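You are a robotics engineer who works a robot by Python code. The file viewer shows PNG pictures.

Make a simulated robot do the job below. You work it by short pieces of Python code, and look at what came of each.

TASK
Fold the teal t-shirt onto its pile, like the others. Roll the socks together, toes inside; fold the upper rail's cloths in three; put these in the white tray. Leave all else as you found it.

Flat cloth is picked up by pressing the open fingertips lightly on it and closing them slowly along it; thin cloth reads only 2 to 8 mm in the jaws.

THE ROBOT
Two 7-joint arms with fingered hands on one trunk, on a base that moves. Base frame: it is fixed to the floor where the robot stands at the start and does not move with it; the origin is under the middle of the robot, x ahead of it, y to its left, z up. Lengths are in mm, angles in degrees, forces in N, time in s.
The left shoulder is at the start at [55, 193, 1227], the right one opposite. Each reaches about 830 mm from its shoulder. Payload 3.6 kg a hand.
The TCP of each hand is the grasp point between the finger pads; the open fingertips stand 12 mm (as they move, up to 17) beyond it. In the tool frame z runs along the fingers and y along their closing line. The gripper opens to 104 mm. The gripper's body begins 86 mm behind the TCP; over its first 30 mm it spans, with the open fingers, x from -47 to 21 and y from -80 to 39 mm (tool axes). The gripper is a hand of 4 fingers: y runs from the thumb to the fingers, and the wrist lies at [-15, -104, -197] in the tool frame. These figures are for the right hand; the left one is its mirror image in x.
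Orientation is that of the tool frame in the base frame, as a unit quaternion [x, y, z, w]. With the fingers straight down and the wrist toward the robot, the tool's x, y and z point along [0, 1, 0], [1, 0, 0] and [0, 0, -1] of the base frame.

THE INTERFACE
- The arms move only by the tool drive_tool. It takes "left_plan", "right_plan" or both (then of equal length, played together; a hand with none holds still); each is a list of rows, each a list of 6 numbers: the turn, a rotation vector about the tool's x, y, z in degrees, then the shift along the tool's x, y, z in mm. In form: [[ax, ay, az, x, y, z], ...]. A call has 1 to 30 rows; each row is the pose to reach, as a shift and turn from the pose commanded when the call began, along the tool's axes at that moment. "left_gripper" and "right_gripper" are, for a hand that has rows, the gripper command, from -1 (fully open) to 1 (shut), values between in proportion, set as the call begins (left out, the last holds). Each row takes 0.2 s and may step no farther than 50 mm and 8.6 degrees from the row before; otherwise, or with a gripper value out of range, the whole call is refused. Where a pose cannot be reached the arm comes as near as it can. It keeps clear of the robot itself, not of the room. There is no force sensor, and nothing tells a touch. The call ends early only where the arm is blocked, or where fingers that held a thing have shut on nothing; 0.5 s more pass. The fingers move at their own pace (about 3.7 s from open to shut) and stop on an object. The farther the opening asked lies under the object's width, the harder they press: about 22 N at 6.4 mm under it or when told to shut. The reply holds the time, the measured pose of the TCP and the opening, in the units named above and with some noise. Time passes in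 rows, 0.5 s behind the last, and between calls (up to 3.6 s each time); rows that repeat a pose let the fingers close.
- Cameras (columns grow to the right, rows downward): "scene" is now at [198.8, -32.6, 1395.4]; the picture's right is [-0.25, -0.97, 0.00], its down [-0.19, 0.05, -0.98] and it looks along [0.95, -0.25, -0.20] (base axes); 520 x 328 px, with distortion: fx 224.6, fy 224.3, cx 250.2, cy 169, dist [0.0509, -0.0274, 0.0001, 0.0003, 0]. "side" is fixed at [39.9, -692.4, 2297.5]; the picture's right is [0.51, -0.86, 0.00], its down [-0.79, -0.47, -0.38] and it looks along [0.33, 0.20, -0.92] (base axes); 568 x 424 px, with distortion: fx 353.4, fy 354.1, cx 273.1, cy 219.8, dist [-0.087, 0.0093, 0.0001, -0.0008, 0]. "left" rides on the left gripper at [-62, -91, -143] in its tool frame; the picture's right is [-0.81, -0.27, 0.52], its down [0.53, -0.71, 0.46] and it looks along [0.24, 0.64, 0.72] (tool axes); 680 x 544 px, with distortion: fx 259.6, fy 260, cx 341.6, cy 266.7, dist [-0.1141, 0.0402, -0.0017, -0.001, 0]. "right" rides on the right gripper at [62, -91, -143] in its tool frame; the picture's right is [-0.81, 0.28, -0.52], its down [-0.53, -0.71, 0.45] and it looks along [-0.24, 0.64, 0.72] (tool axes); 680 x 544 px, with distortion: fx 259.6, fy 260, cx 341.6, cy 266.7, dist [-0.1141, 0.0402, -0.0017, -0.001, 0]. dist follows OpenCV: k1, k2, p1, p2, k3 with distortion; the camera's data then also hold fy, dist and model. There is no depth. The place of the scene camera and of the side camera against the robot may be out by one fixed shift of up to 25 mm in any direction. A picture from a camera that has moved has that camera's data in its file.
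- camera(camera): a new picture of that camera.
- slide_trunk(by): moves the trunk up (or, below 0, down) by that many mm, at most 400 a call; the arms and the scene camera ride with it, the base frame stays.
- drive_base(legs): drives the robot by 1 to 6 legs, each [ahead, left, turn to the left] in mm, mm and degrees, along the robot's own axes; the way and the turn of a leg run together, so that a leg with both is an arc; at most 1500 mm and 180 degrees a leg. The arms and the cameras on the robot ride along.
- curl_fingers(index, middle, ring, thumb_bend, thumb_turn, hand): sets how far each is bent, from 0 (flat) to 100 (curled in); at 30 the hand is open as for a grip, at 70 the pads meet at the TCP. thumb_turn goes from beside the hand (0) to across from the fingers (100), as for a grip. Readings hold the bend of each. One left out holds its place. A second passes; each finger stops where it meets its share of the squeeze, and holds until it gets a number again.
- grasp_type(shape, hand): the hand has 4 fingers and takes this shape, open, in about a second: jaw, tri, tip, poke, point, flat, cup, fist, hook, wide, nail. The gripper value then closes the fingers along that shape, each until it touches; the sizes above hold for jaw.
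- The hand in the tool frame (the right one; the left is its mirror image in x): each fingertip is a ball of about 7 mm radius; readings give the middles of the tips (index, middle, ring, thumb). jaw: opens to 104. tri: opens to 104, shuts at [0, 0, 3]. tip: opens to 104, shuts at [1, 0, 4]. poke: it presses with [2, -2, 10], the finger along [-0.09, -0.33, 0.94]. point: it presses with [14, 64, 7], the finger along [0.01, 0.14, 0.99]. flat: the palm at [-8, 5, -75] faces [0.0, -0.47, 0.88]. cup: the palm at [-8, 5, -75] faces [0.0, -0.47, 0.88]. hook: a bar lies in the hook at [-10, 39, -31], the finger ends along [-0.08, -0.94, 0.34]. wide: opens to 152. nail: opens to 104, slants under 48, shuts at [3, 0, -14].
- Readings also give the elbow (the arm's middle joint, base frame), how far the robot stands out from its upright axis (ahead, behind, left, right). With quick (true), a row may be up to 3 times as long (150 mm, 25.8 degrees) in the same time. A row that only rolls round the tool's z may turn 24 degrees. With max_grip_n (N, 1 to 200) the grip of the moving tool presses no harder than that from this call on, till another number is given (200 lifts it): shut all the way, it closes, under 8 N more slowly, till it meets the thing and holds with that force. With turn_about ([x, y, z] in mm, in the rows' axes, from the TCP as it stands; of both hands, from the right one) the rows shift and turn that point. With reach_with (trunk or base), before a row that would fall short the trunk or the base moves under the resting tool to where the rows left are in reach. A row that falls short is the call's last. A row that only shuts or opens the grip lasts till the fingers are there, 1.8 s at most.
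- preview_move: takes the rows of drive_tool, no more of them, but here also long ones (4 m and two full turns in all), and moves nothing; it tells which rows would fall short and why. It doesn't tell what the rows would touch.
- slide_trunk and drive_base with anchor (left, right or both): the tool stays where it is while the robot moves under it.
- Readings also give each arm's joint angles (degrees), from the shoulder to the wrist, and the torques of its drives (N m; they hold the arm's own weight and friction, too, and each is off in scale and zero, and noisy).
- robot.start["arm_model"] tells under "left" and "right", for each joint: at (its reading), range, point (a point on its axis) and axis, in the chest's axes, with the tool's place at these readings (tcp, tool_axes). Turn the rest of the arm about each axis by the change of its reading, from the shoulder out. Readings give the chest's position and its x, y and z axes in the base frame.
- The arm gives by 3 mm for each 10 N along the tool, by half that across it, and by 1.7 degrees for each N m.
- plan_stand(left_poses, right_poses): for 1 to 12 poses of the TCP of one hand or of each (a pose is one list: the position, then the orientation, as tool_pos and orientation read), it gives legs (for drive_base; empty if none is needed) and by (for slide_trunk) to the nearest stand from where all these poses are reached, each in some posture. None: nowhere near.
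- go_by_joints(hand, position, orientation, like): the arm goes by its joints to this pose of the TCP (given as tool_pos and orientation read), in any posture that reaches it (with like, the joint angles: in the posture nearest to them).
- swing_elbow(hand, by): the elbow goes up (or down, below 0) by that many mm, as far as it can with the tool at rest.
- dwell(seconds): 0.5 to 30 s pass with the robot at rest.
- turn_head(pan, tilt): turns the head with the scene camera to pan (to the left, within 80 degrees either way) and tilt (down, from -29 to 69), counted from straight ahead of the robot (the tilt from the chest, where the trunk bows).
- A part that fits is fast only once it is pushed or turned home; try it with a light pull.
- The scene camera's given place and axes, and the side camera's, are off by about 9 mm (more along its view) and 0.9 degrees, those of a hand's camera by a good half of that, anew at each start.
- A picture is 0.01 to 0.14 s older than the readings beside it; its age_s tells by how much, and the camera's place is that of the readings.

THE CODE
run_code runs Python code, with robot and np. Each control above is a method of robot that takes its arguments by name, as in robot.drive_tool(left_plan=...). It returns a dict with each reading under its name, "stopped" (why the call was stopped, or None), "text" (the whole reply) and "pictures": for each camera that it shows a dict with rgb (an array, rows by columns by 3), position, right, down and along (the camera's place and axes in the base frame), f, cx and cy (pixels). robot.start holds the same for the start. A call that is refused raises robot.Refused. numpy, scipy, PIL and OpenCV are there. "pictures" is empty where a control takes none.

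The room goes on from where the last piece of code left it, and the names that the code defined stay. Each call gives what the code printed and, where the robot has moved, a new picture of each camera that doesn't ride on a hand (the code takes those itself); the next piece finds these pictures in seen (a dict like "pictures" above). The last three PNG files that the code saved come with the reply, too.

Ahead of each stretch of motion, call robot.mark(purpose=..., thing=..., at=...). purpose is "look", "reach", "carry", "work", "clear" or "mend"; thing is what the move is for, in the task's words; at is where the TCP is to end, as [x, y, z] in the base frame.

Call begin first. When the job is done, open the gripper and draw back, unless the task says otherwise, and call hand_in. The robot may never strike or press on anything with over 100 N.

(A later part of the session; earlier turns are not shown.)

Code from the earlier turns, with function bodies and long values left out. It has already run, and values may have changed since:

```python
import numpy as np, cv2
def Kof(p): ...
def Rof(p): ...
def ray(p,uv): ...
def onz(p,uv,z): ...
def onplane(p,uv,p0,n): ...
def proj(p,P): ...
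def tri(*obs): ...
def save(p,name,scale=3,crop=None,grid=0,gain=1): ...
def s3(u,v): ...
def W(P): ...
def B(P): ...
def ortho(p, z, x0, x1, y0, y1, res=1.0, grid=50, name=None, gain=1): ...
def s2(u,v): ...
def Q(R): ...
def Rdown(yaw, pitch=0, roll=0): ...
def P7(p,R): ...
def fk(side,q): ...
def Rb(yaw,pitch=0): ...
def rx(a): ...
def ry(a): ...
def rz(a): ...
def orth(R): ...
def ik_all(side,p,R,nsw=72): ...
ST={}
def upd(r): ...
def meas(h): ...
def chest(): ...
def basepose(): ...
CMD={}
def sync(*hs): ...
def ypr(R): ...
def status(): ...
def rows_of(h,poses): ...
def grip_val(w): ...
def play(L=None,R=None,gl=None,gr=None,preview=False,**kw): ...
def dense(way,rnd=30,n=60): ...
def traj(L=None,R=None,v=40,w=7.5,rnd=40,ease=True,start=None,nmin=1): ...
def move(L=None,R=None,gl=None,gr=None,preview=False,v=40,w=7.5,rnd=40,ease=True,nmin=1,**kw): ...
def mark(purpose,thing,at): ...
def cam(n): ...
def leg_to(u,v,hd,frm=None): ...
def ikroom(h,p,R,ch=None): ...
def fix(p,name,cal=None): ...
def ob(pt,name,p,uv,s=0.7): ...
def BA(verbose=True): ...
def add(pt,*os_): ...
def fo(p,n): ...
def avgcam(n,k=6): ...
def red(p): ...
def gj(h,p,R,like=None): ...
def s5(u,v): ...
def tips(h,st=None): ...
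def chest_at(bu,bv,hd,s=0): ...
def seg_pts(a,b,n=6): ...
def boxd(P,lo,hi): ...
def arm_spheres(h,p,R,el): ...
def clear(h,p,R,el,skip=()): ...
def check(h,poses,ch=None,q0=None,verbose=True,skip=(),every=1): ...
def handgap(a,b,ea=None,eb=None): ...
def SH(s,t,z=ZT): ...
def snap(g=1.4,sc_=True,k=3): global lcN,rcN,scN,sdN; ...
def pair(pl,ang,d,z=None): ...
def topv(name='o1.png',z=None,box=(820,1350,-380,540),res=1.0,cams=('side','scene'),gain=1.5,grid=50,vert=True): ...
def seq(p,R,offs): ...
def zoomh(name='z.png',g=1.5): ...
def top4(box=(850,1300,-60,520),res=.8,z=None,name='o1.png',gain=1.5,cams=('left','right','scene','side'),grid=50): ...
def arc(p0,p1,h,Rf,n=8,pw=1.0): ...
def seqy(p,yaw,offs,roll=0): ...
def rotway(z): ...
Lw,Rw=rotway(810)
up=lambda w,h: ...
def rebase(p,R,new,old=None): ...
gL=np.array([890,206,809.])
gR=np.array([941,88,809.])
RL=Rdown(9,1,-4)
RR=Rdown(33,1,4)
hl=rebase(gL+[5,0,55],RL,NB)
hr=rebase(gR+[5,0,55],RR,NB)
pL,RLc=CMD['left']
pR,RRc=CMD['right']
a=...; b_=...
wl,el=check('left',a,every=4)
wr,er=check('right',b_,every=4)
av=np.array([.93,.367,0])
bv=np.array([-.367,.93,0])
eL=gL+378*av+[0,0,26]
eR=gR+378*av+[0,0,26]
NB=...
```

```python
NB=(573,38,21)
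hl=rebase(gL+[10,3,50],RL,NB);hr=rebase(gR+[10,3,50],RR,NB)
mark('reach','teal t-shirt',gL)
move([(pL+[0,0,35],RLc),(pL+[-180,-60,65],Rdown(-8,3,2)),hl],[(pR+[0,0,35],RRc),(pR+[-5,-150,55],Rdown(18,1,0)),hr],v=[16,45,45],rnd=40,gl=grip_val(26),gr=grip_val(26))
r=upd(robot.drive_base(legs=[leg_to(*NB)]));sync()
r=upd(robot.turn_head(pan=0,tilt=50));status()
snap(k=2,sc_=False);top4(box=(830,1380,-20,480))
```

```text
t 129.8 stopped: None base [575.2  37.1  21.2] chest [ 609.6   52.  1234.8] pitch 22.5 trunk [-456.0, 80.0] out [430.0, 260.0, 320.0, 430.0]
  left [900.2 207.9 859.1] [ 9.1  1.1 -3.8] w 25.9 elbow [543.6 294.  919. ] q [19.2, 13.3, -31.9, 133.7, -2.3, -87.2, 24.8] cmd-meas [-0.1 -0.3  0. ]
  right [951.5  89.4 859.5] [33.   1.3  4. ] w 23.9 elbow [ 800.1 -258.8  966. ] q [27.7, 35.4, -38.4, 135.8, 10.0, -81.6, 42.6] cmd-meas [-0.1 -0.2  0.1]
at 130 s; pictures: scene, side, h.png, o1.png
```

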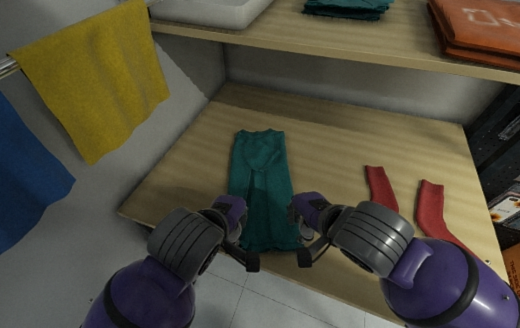

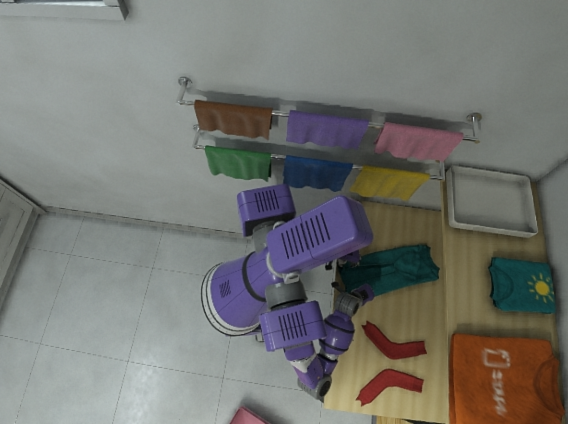

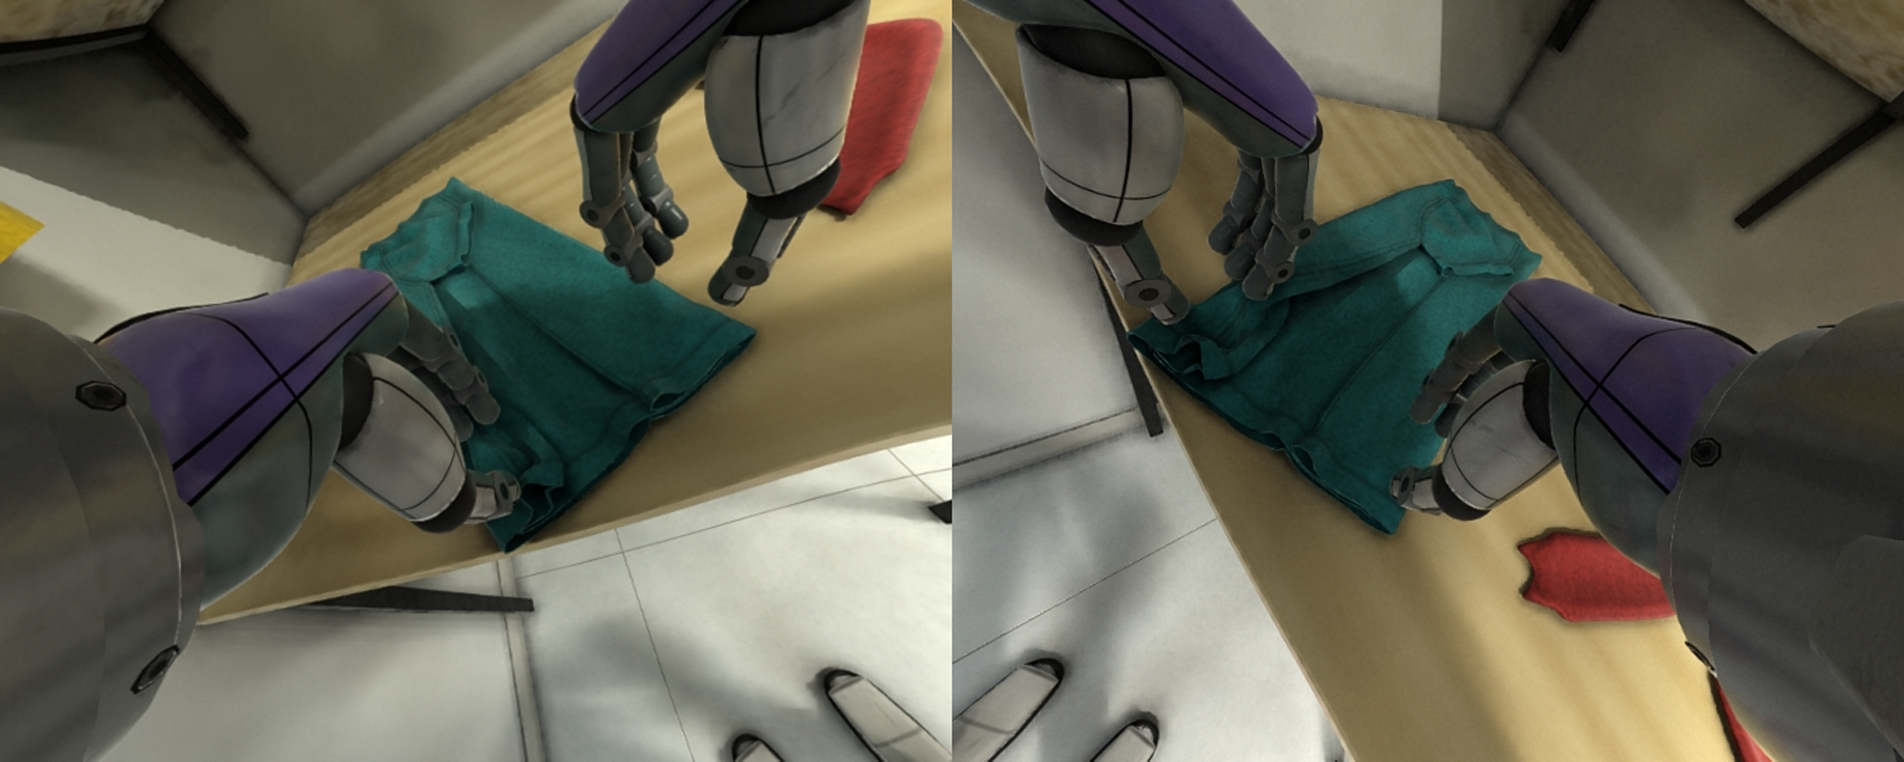

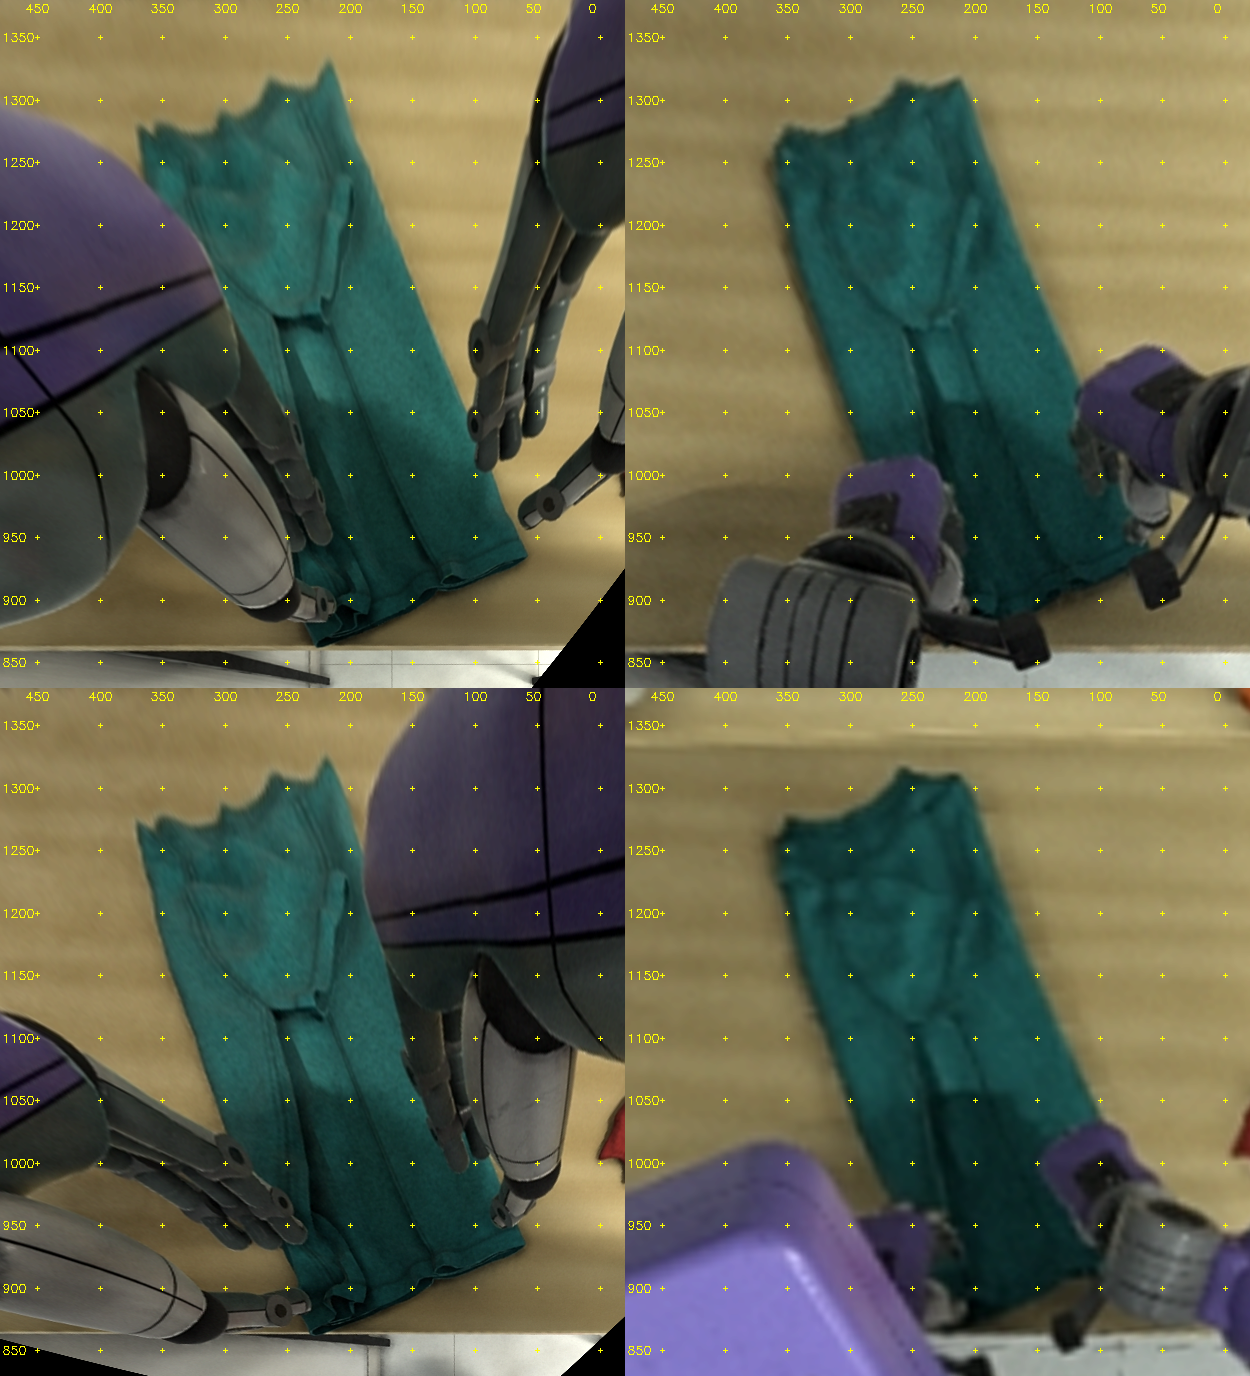

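```python
gL=np.array([889,211,810.]);gR=np.array([940,87,810.])
move([(gL+[0,0,14],RL),(gL,RL)],[(gR+[0,0,14],RR),(gR,RR)],v=[20,7],ease=False)
play([(gL,RL)]*6,[(gR,RR)]*6,gl=1,gr=1);status()
print(ST['left_fingertips'],ST['right_fingertips'])
snap(k=2,sc_=False);zoomh();top4(box=(830,1380,-20,480))
```

```text
t 133.9 stopped: None base [575.2  37.1  21.2] chest [ 608.7   51.8 1234.8] pitch 22.4 trunk [-456.0, 80.0] out [410.0, 260.0, 330.0, 430.0]
  left [889.6 211.8 814.1] [ 9.1  1.5 -3.9] w 0.0 elbow [510.2 297.1 923. ] q [13.6, 16.1, -31.6, 129.0, -3.7, -76.1, 25.9] cmd-meas [-0.6 -0.8 -4.1]
  right [939.9  88.2 814.4] [33.   1.2  4.2] w 0.0 elbow [ 776.  -267.2  962. ] q [22.5, 35.3, -40.4, 130.6, 4.5, -73.0, 43.4] cmd-meas [ 0.1 -1.2 -4.4]
[[-6.7, 5.2, 4.9], [9.7, 5.8, 3.0], [29.0, -0.1, 0.2], [-1.1, -8.6, 2.9]] [[5.2, 4.9, 4.0], [-11.1, 6.1, 3.1], [-27.4, -0.6, 0.2], [0.2, -10.9, 3.7]]
at 134 s; pictures: scene, side, h.png, z.png, o1.png
```

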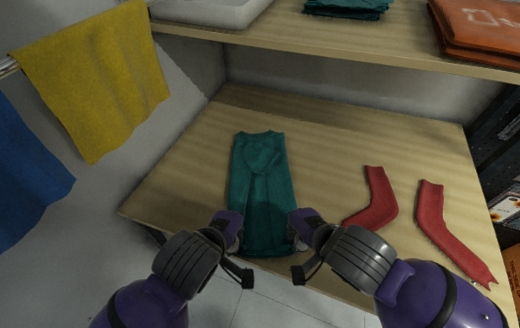

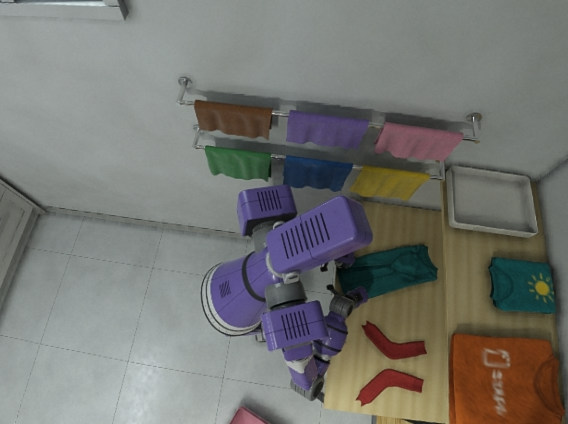

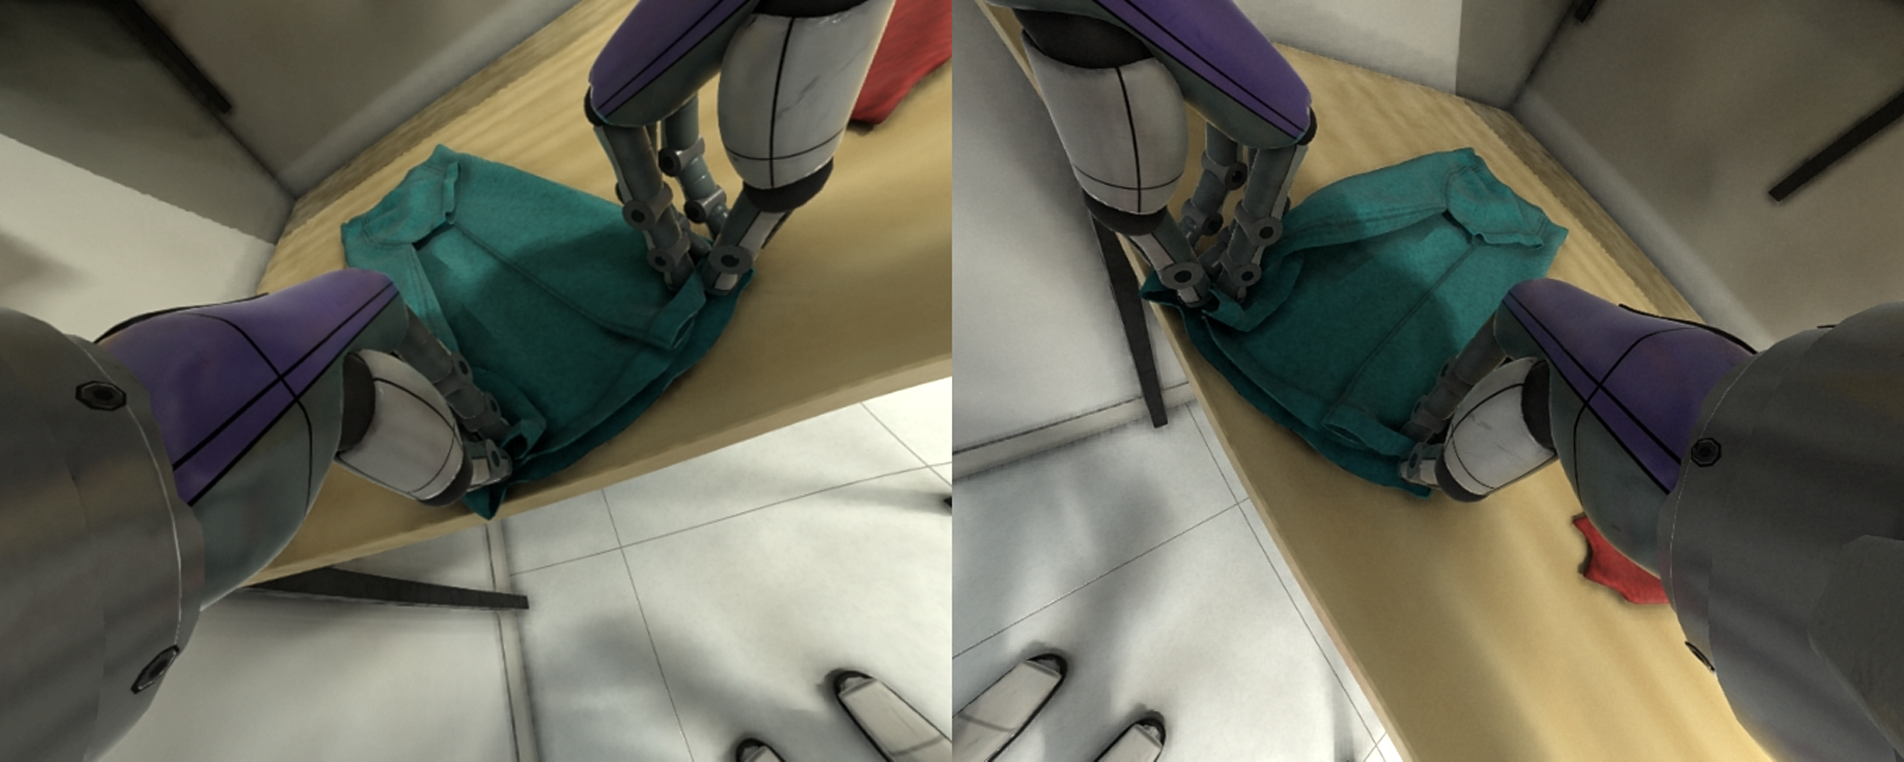

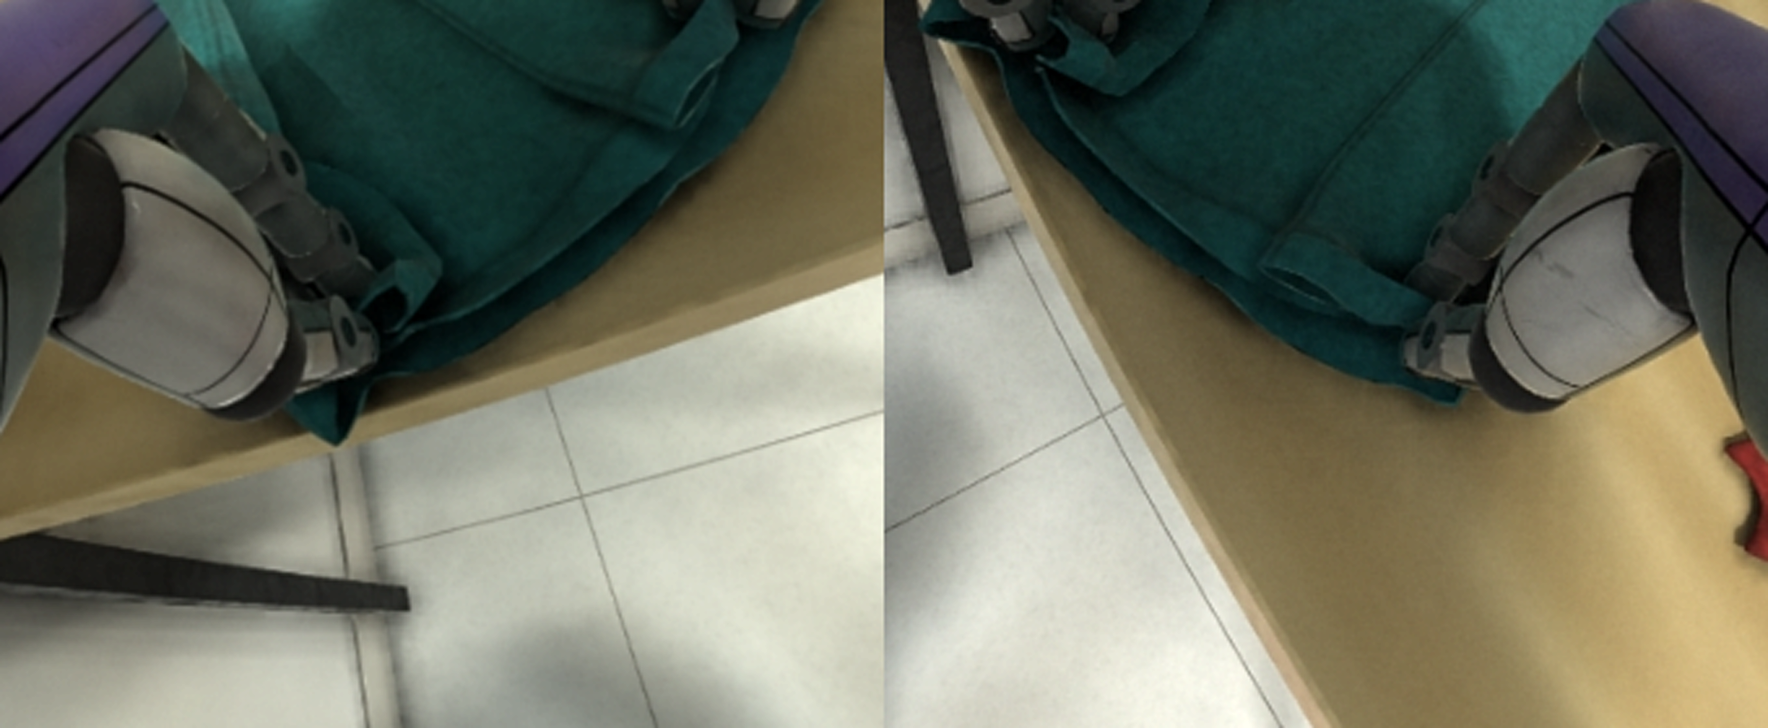

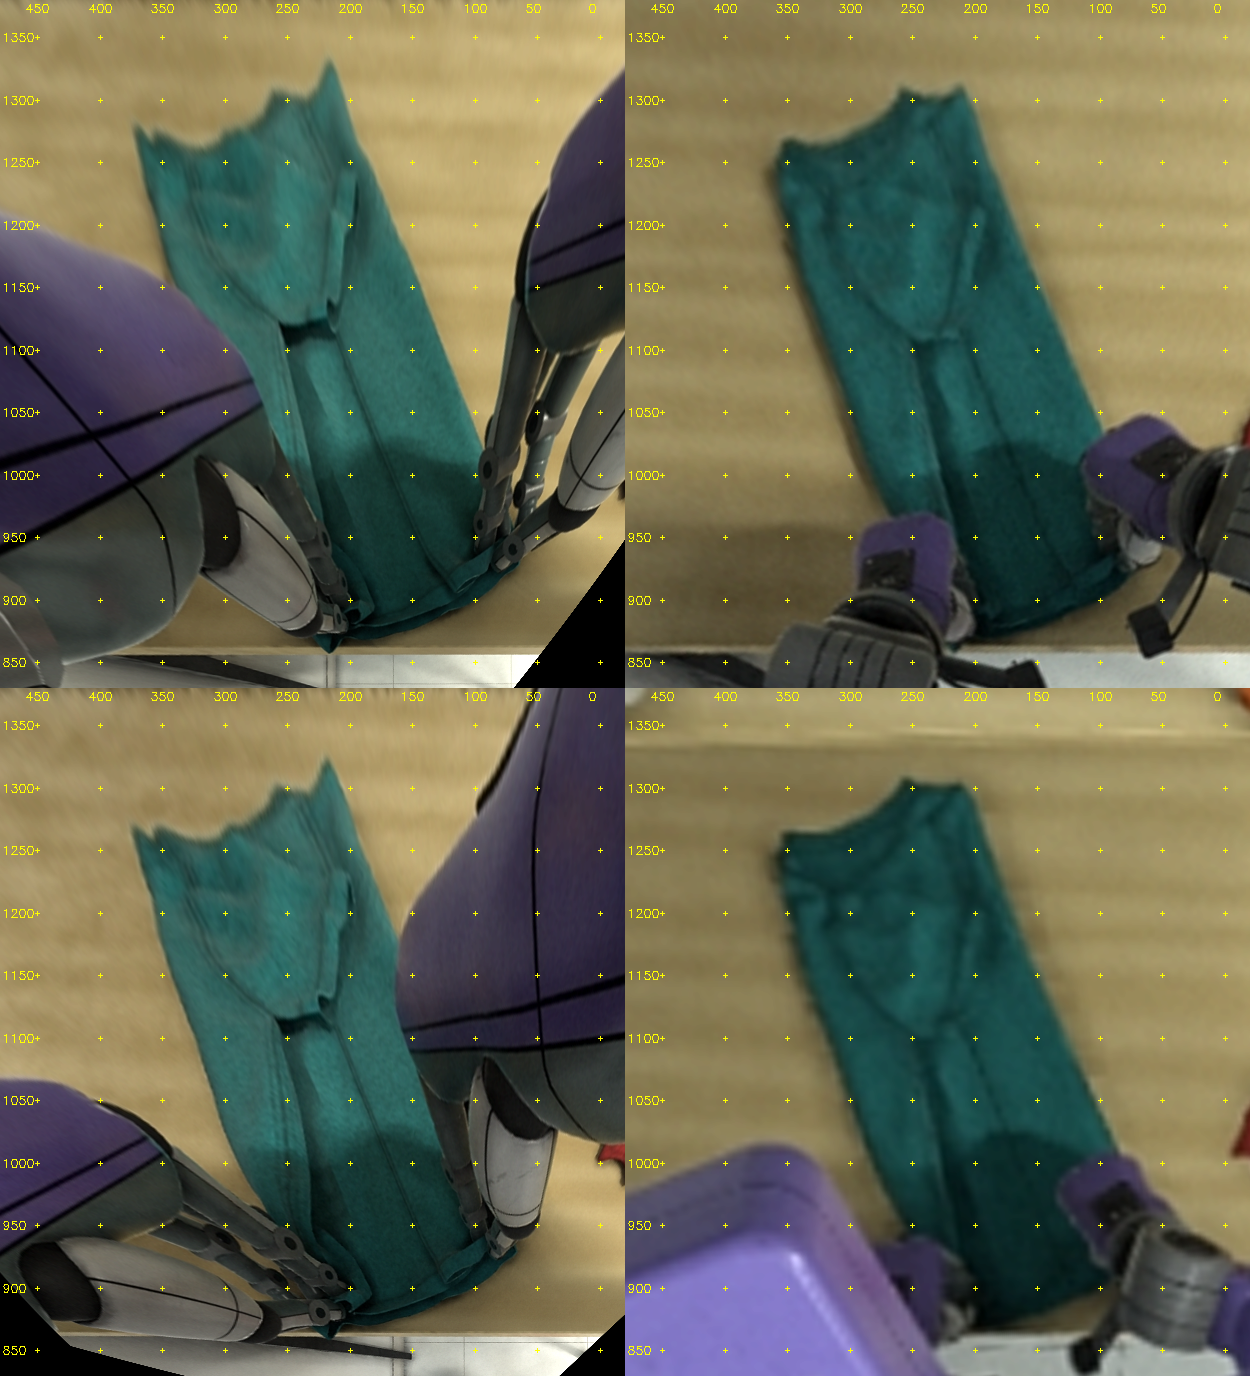

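```python
eL=gL+386*av+[0,0,26]+bv*2;eR=gR+386*av+[0,0,26]-bv*2
Lw=arc(gL+[0,0,4],eL,135,lambda f:Rdown(9,1+21*min(1,2*f),-4-3*f),n=12,pw=.9);Rw=arc(gR+[0,0,4],eR,135,lambda f:Rdown(33,1+21*min(1,2*f),4+3*f),n=12,pw=.9)
a,b_=traj(Lw,Rw,v=28,rnd=10);wl,el=check('left',a,every=3);wr,er=check('right',b_,every=3);print(wl,wr,min(handgap(x,y,e1,e2) for x,y,e1,e2 in zip(a,b_,el,er)))
```

```text
l 0 [891. 212. 824.] [ 9.  1. -4.] d 306 q [ 14.  15. -31. 130.  -3. -79.  24.] el [515. 292. 921.] m 14 clr 61 table 4
l 3 [922. 224. 897.] [ 9.  5. -4.] d 281 q [ 25.  14. -30. 136.   2. -90.  25.] el [570. 310. 922.] m 8 clr 108 low 7
l 6 [987. 250. 941.] [ 9. 13. -5.] d 307 q [ 35.  14. -27. 130.   6. -86.  24.] el [620. 329. 934.] m 14 clr 85 low 7
l 9 [1062.  280.  959.] [ 9. 21. -5.] d 360 q [ 42.  14. -25. 118.   8. -72.  22.] el [653. 342. 948.] m 26 clr 65 low 7
l 12 [1139.  311.  953.] [ 9. 22. -6.] d 438 q [ 53.  12. -25.  98.  13. -62.  19.] el [704. 350. 974.] m 35 clr 46 low 7
l 15 [1208.  339.  920.] [ 9. 22. -7.] d 519 q [ 62.   8. -26.  72.  18. -47.  13.] el [ 751.  345. 1006.] m 31 clr 34 low 8
l 18 [1245.  354.  850.] [ 9. 22. -7.] d 581 q [ 70.   2. -26.  42.  26. -27.   1.] el [ 788.  327. 1036.] m 25 clr 28 low 0
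r 0 [942.  88. 824.] [33.  1.  4.] d 299 q [ 23.  35. -39. 132.   5. -75.  42.] el [ 776. -265.  960.] m 12 clr 61 table 4
r 3 [974. 100. 897.] [33.  5.  4.] d 274 q [ 33.  35. -37. 137.  13. -84.  43.] el [ 823. -249.  971.] m 7 clr 126 table 5
r 6 [1039.  125.  941.] [33. 13.  5.] d 302 q [ 43.  35. -36. 131.  17. -79.  42.] el [ 863. -232.  987.] m 13 clr 137 table 5
r 9 [1114.  155.  959.] [33. 21.  5.] d 357 q [ 50.  33. -37. 119.  16. -65.  40.] el [ 889. -215.  999.] m 25 clr 85 shelf 4
r 12 [1191.  184.  953.] [33. 22.  6.] d 436 q [ 61.  29. -40.  99.  21. -55.  35.] el [ 923. -177. 1019.] m 45 clr 47 shelf 3
r 15 [1261.  212.  920.] [33. 22.  7.] d 518 q [ 69.  21. -44.  73.  27. -41.  27.] el [ 946. -127. 1039.] m 44 clr 22 shelf 0
r 18 [1298.  226.  850.] [33. 22.  7.] d 581 q [ 75.  12. -47.  42.  39. -23.  11.] el [ 950.  -68. 1053.] m 35 clr 75 shelf 0
[np.float64(8.36177028424413), np.float64(24.720453203942583)] [np.float64(6.772258519707748), np.float64(22.375914211840836)] 27.86454630836306
at 134 s; pictures: none, as the robot has not moved
```

```python
Lw=arc(gL+[0,0,4],eL,120,lambda f:Rdown(9+3*f,1+21*min(1,2*f),-4-2*f),n=12,pw=1);Rw=arc(gR+[0,0,4],eR,120,lambda f:Rdown(33+3*f,1+21*min(1,2*f),4+4*f),n=12,pw=1)
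mark('work','teal t-shirt',eL)
move(Lw[:4],Rw[:4],v=22,rnd=10);status();snap(k=1,sc_=True)
```

```text
t 136.2 stopped: None base [575.2  37.1  21.2] chest [ 609.5   51.9 1234.9] pitch 22.5 trunk [-456.0, 80.0] out [500.0, 260.0, 310.0, 420.0]
  left [978.8 247.2 924.3] [ 9.5 11.7 -4.7] w 0.0 elbow [605.1 311.6 926. ] q [30.8, 11.7, -25.9, 130.0, 3.3, -84.3, 21.7] cmd-meas [-0.3 -0.3 -0.9]
  right [1030.1  122.4  923.9] [33.7 11.3  5. ] w 0.0 elbow [ 845.3 -231.1  975. ] q [38.8, 33.1, -33.9, 130.9, 15.5, -78.0, 38.6] cmd-meas [-0.2 -0.4 -0.5]
at 136 s; pictures: scene, side, h.png, scene.png
```

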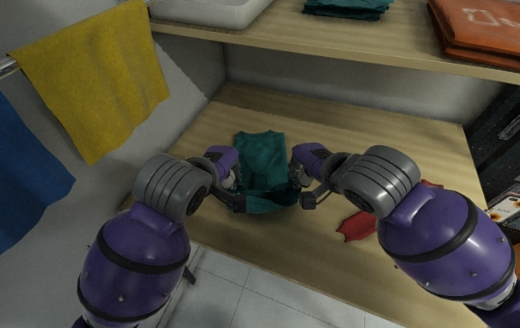

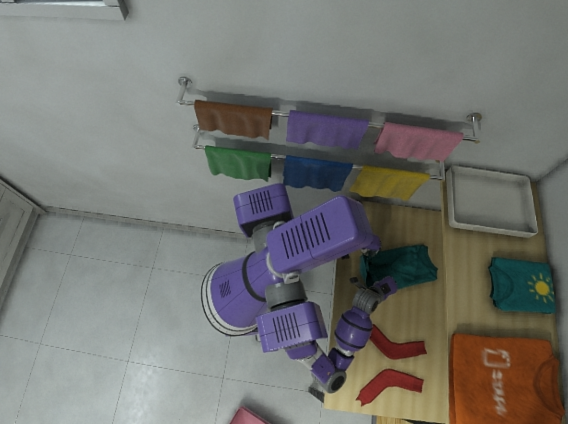

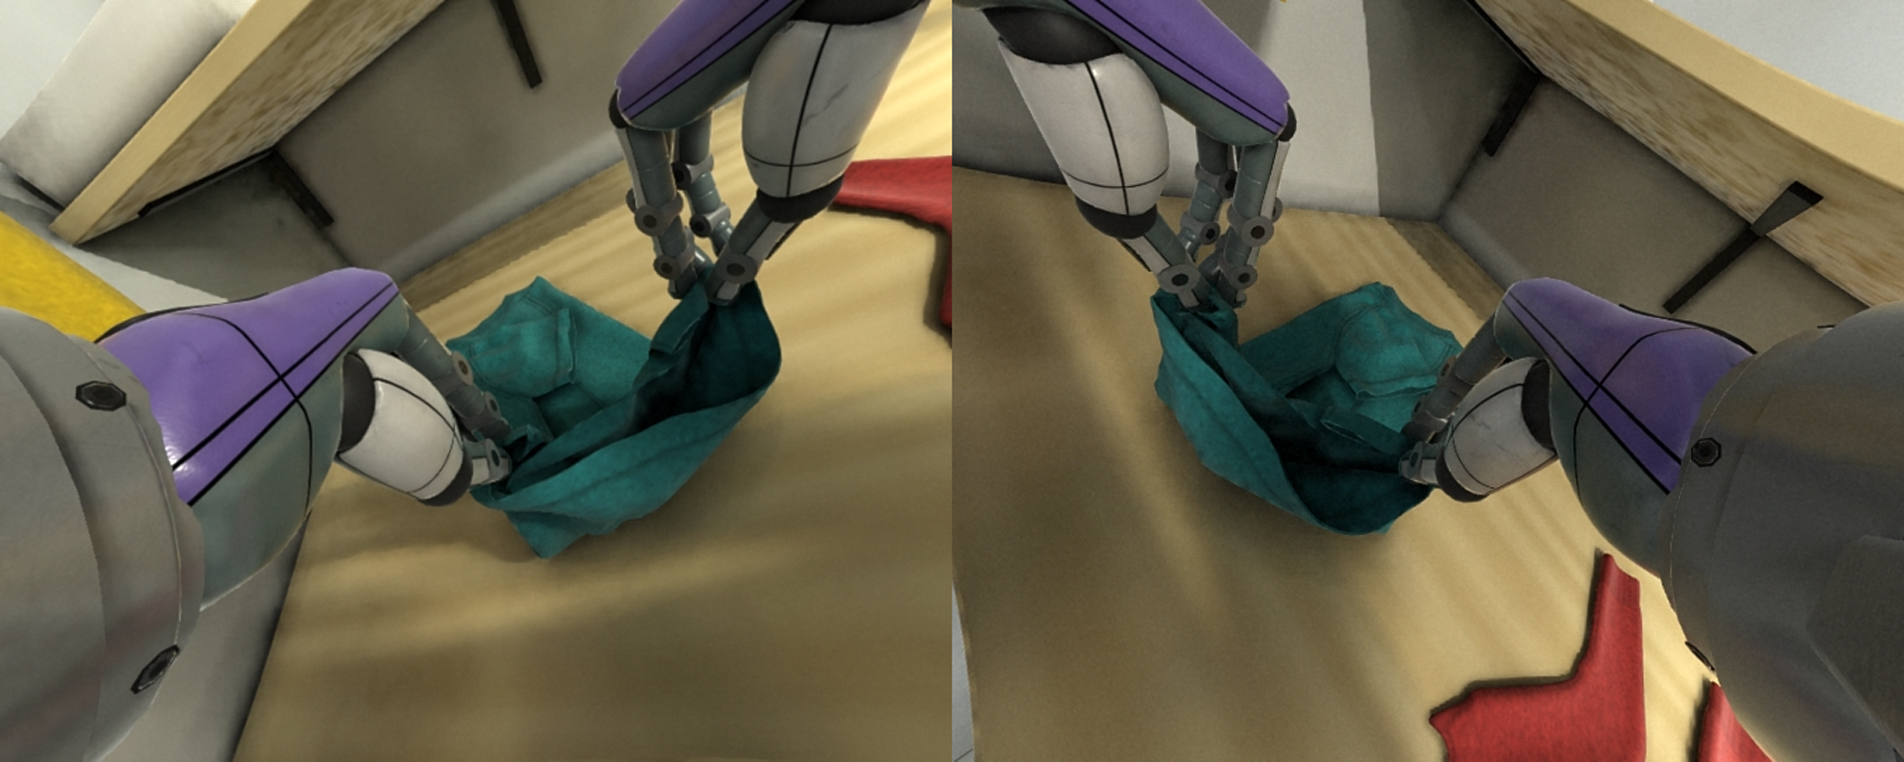

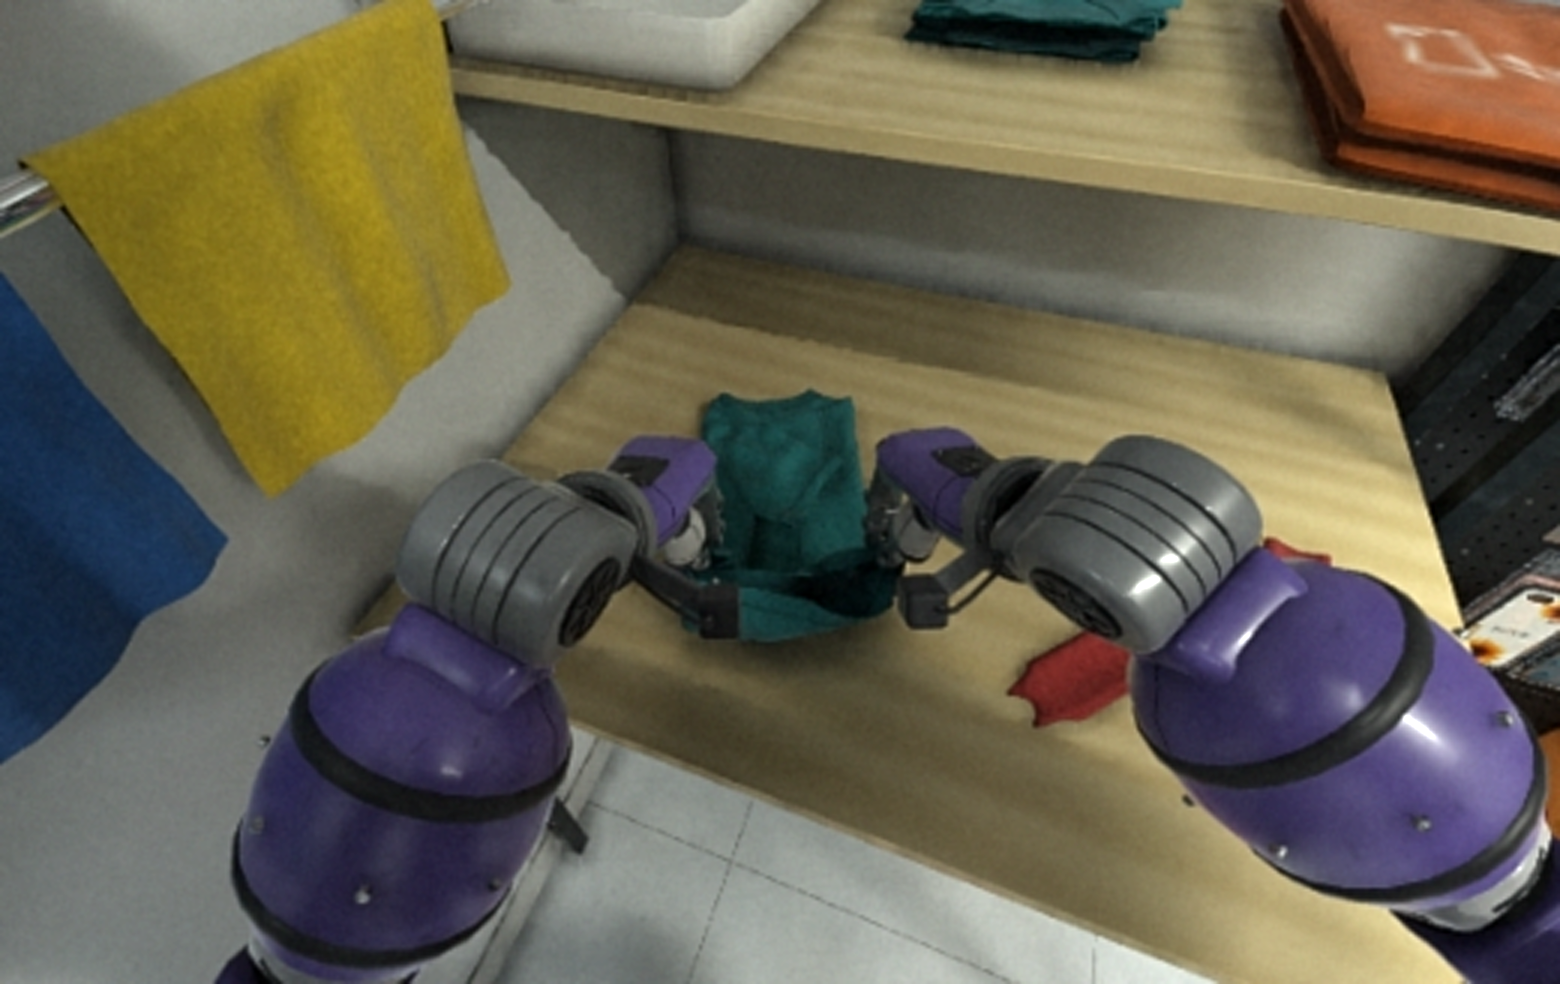

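```python
Lw2=[(p+bv*min(5,2.5*(i+1)),R) for i,(p,R) in enumerate(Lw[4:])];Rw2=[(p-bv*min(5,2.5*(i+1)),R) for i,(p,R) in enumerate(Rw[4:])]
move(Lw2,Rw2,v=28,rnd=10);status();snap(k=2,sc_=False);top4(box=(950,1380,80,480),res=.6,z=812)
```

```text
t 139.5 stopped: None base [575.1  37.1  21.2] chest [ 609.5   52.  1234.5] pitch 22.5 trunk [-456.0, 80.0] out [780.0, 260.0, 270.0, 300.0]
  left [1245.6  359.4  835.9] [11.7 21.9 -6.1] w 0.0 elbow [ 791.5  332.3 1041. ] q [71.8, 3.8, -35.5, 39.1, 21.4, -23.4, 15.0] cmd-meas [-0.2 -0.2  0.1]
  right [1301.9  221.4  836.3] [36.1 21.9  7.9] w 0.0 elbow [ 951.7  -54.5 1058. ] q [75.8, 9.0, -41.8, 33.0, 60.6, -20.6, -17.2] cmd-meas [-0.4  0.7 -0.3]
at 140 s; pictures: scene, side, h.png, o1.png
```

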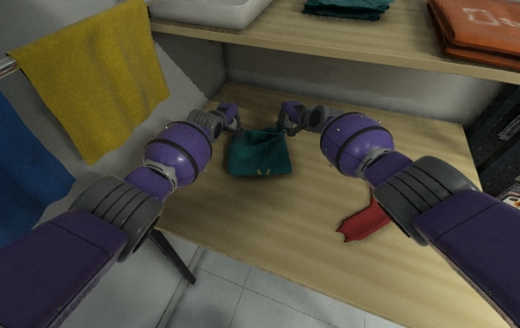

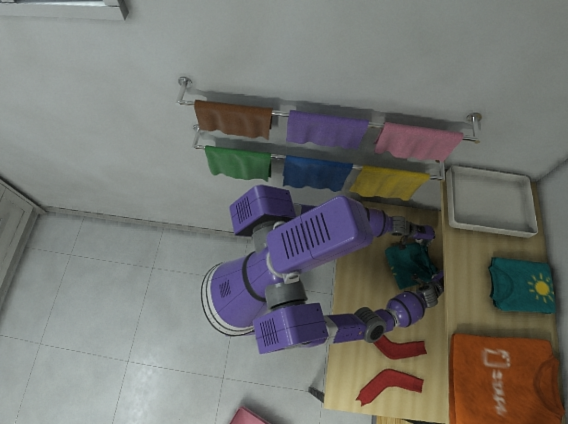

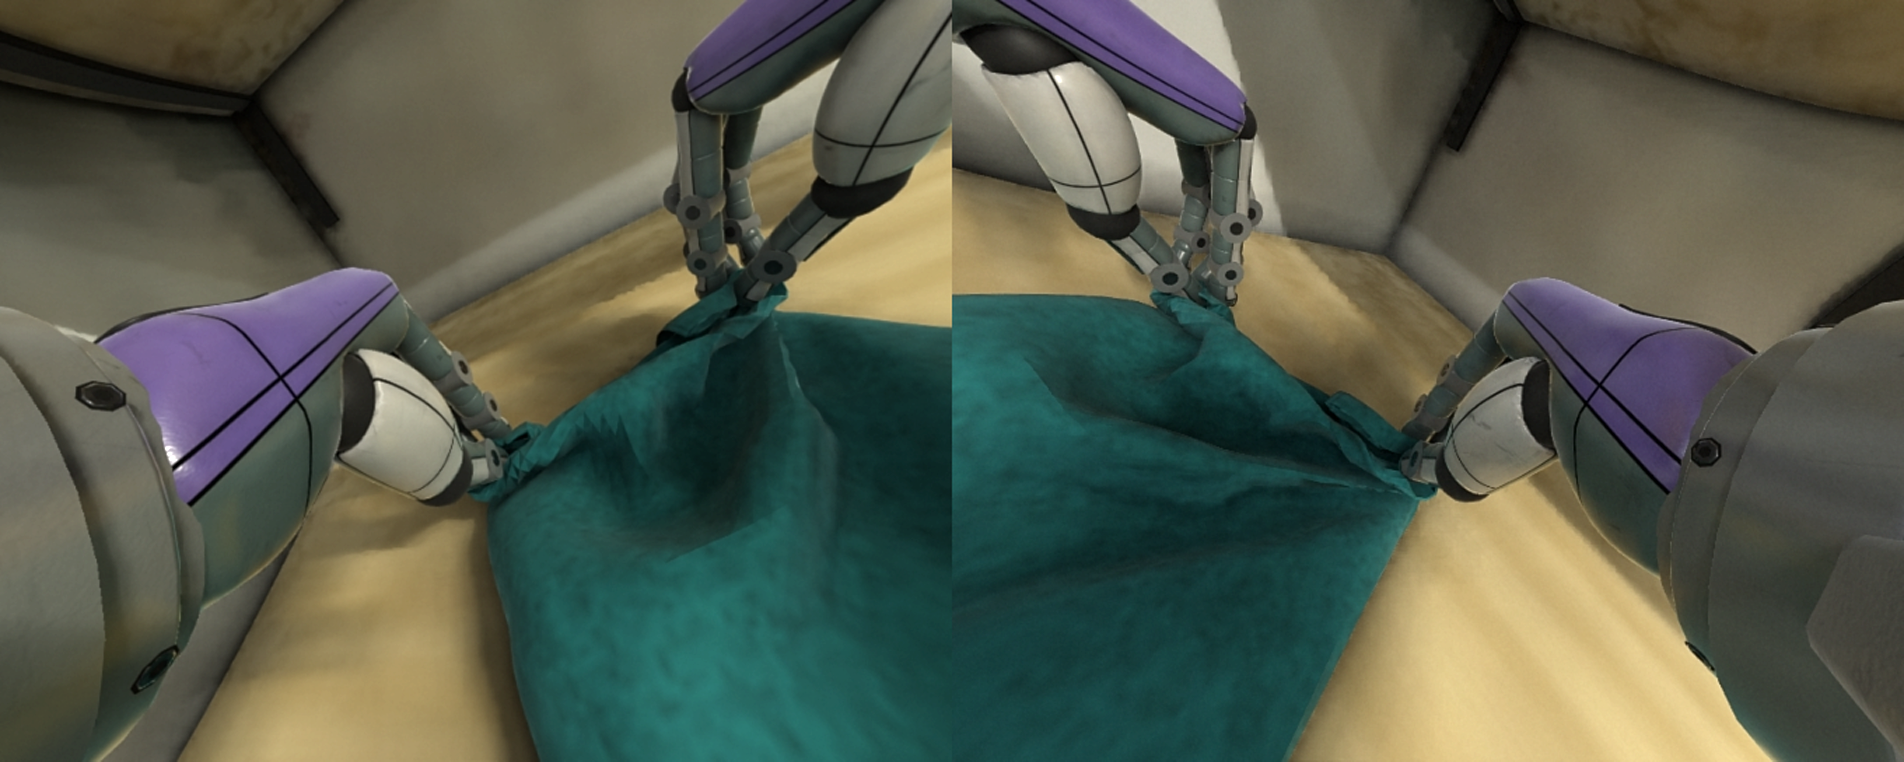

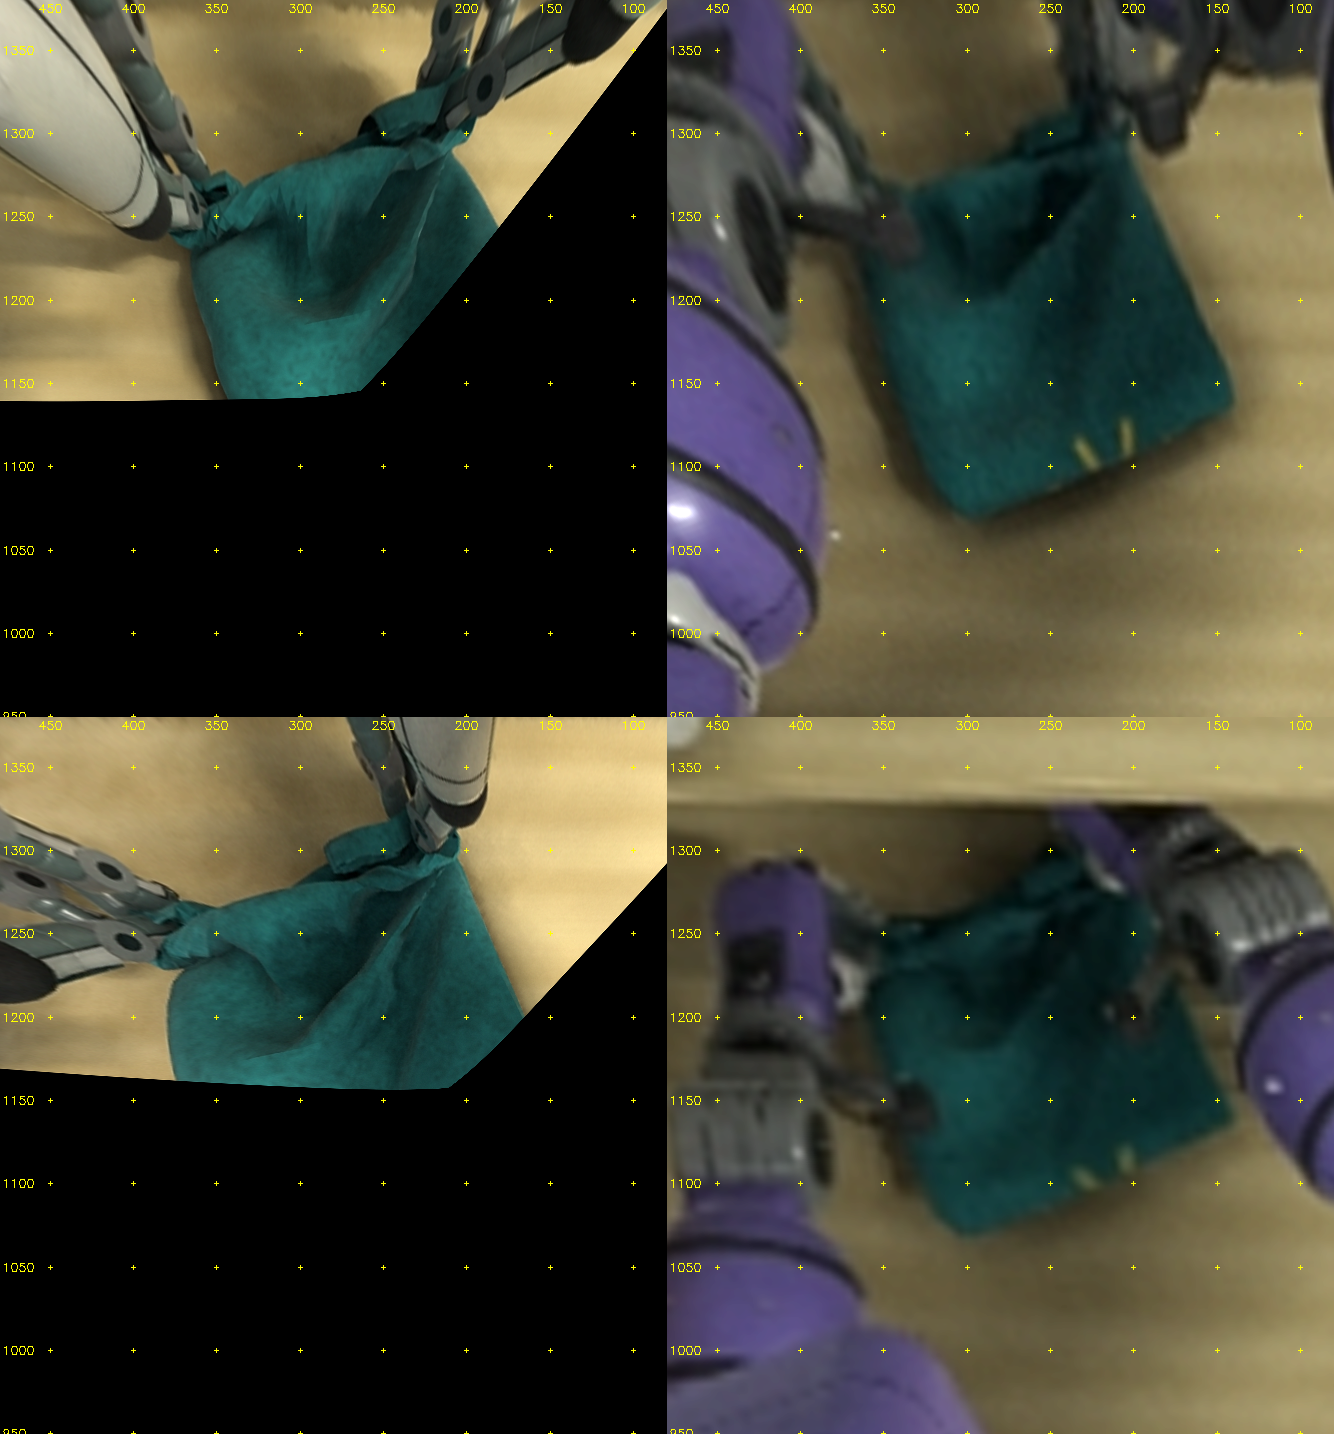

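```python
pL,pR=CMD['left'][0].copy(),CMD['right'][0].copy()
mark('clear','teal t-shirt',pL+[0,0,40])
offs=[(0,-2,22),(1,-3,22),(3,-3,23),(6,-2,25),(10,0,27),(14,3,29),(17,9,30),(18,22,30),(10,40,28)]
Lp=[(pL+av*o[0]+[0,0,o[1]],Rdown(12,o[2],-6)) for o in offs];Rp=[(pR+av*o[0]+[0,0,o[1]],Rdown(36,o[2],8)) for o in offs]
play(Lp,Rp,gl=grip_val(30),gr=grip_val(30))
FL=np.array([1068,298,0.]);FR=np.array([1137,140,0.])
hL=FL+av*12-bv*22+[0,0,885];hR=FR+av*12+bv*22+[0,0,885]
mark('reach','teal t-shirt',hL)
move([(hL+av*60+[0,0,8],Rdown(10,8,-5)),(hL,Rdown(9,0,-4))],[(hR+av*60+[0,0,8],Rdown(34,8,5)),(hR,Rdown(33,0,4))],v=40,gl=grip_val(44),gr=grip_val(44));status()
snap(k=2,sc_=False);top4(box=(950,1380,80,480),res=.6,z=815)
```

```text
t 144.3 stopped: None base [575.2  37.1  21.2] chest [ 609.8   52.1 1234.2] pitch 22.6 trunk [-456.0, 80.0] out [640.0, 260.0, 330.0, 380.0]
  left [1087.   282.   885.5] [ 9.1  0.4 -4. ] w 43.2 elbow [714.  372.3 991. ] q [57.7, 15.9, -37.5, 95.1, 20.3, -78.2, 29.1] cmd-meas [ 0.2 -0.1 -0.5]
  right [1140.3  164.8  884.8] [32.8  0.1  3.9] w 40.7 elbow [ 916.  -150.1 1005. ] q [59.4, 23.3, -38.7, 95.0, 27.0, -75.0, 29.1] cmd-meas [-0.2  0.1  0.2]
at 144 s; pictures: scene, side, h.png, o1.png
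```

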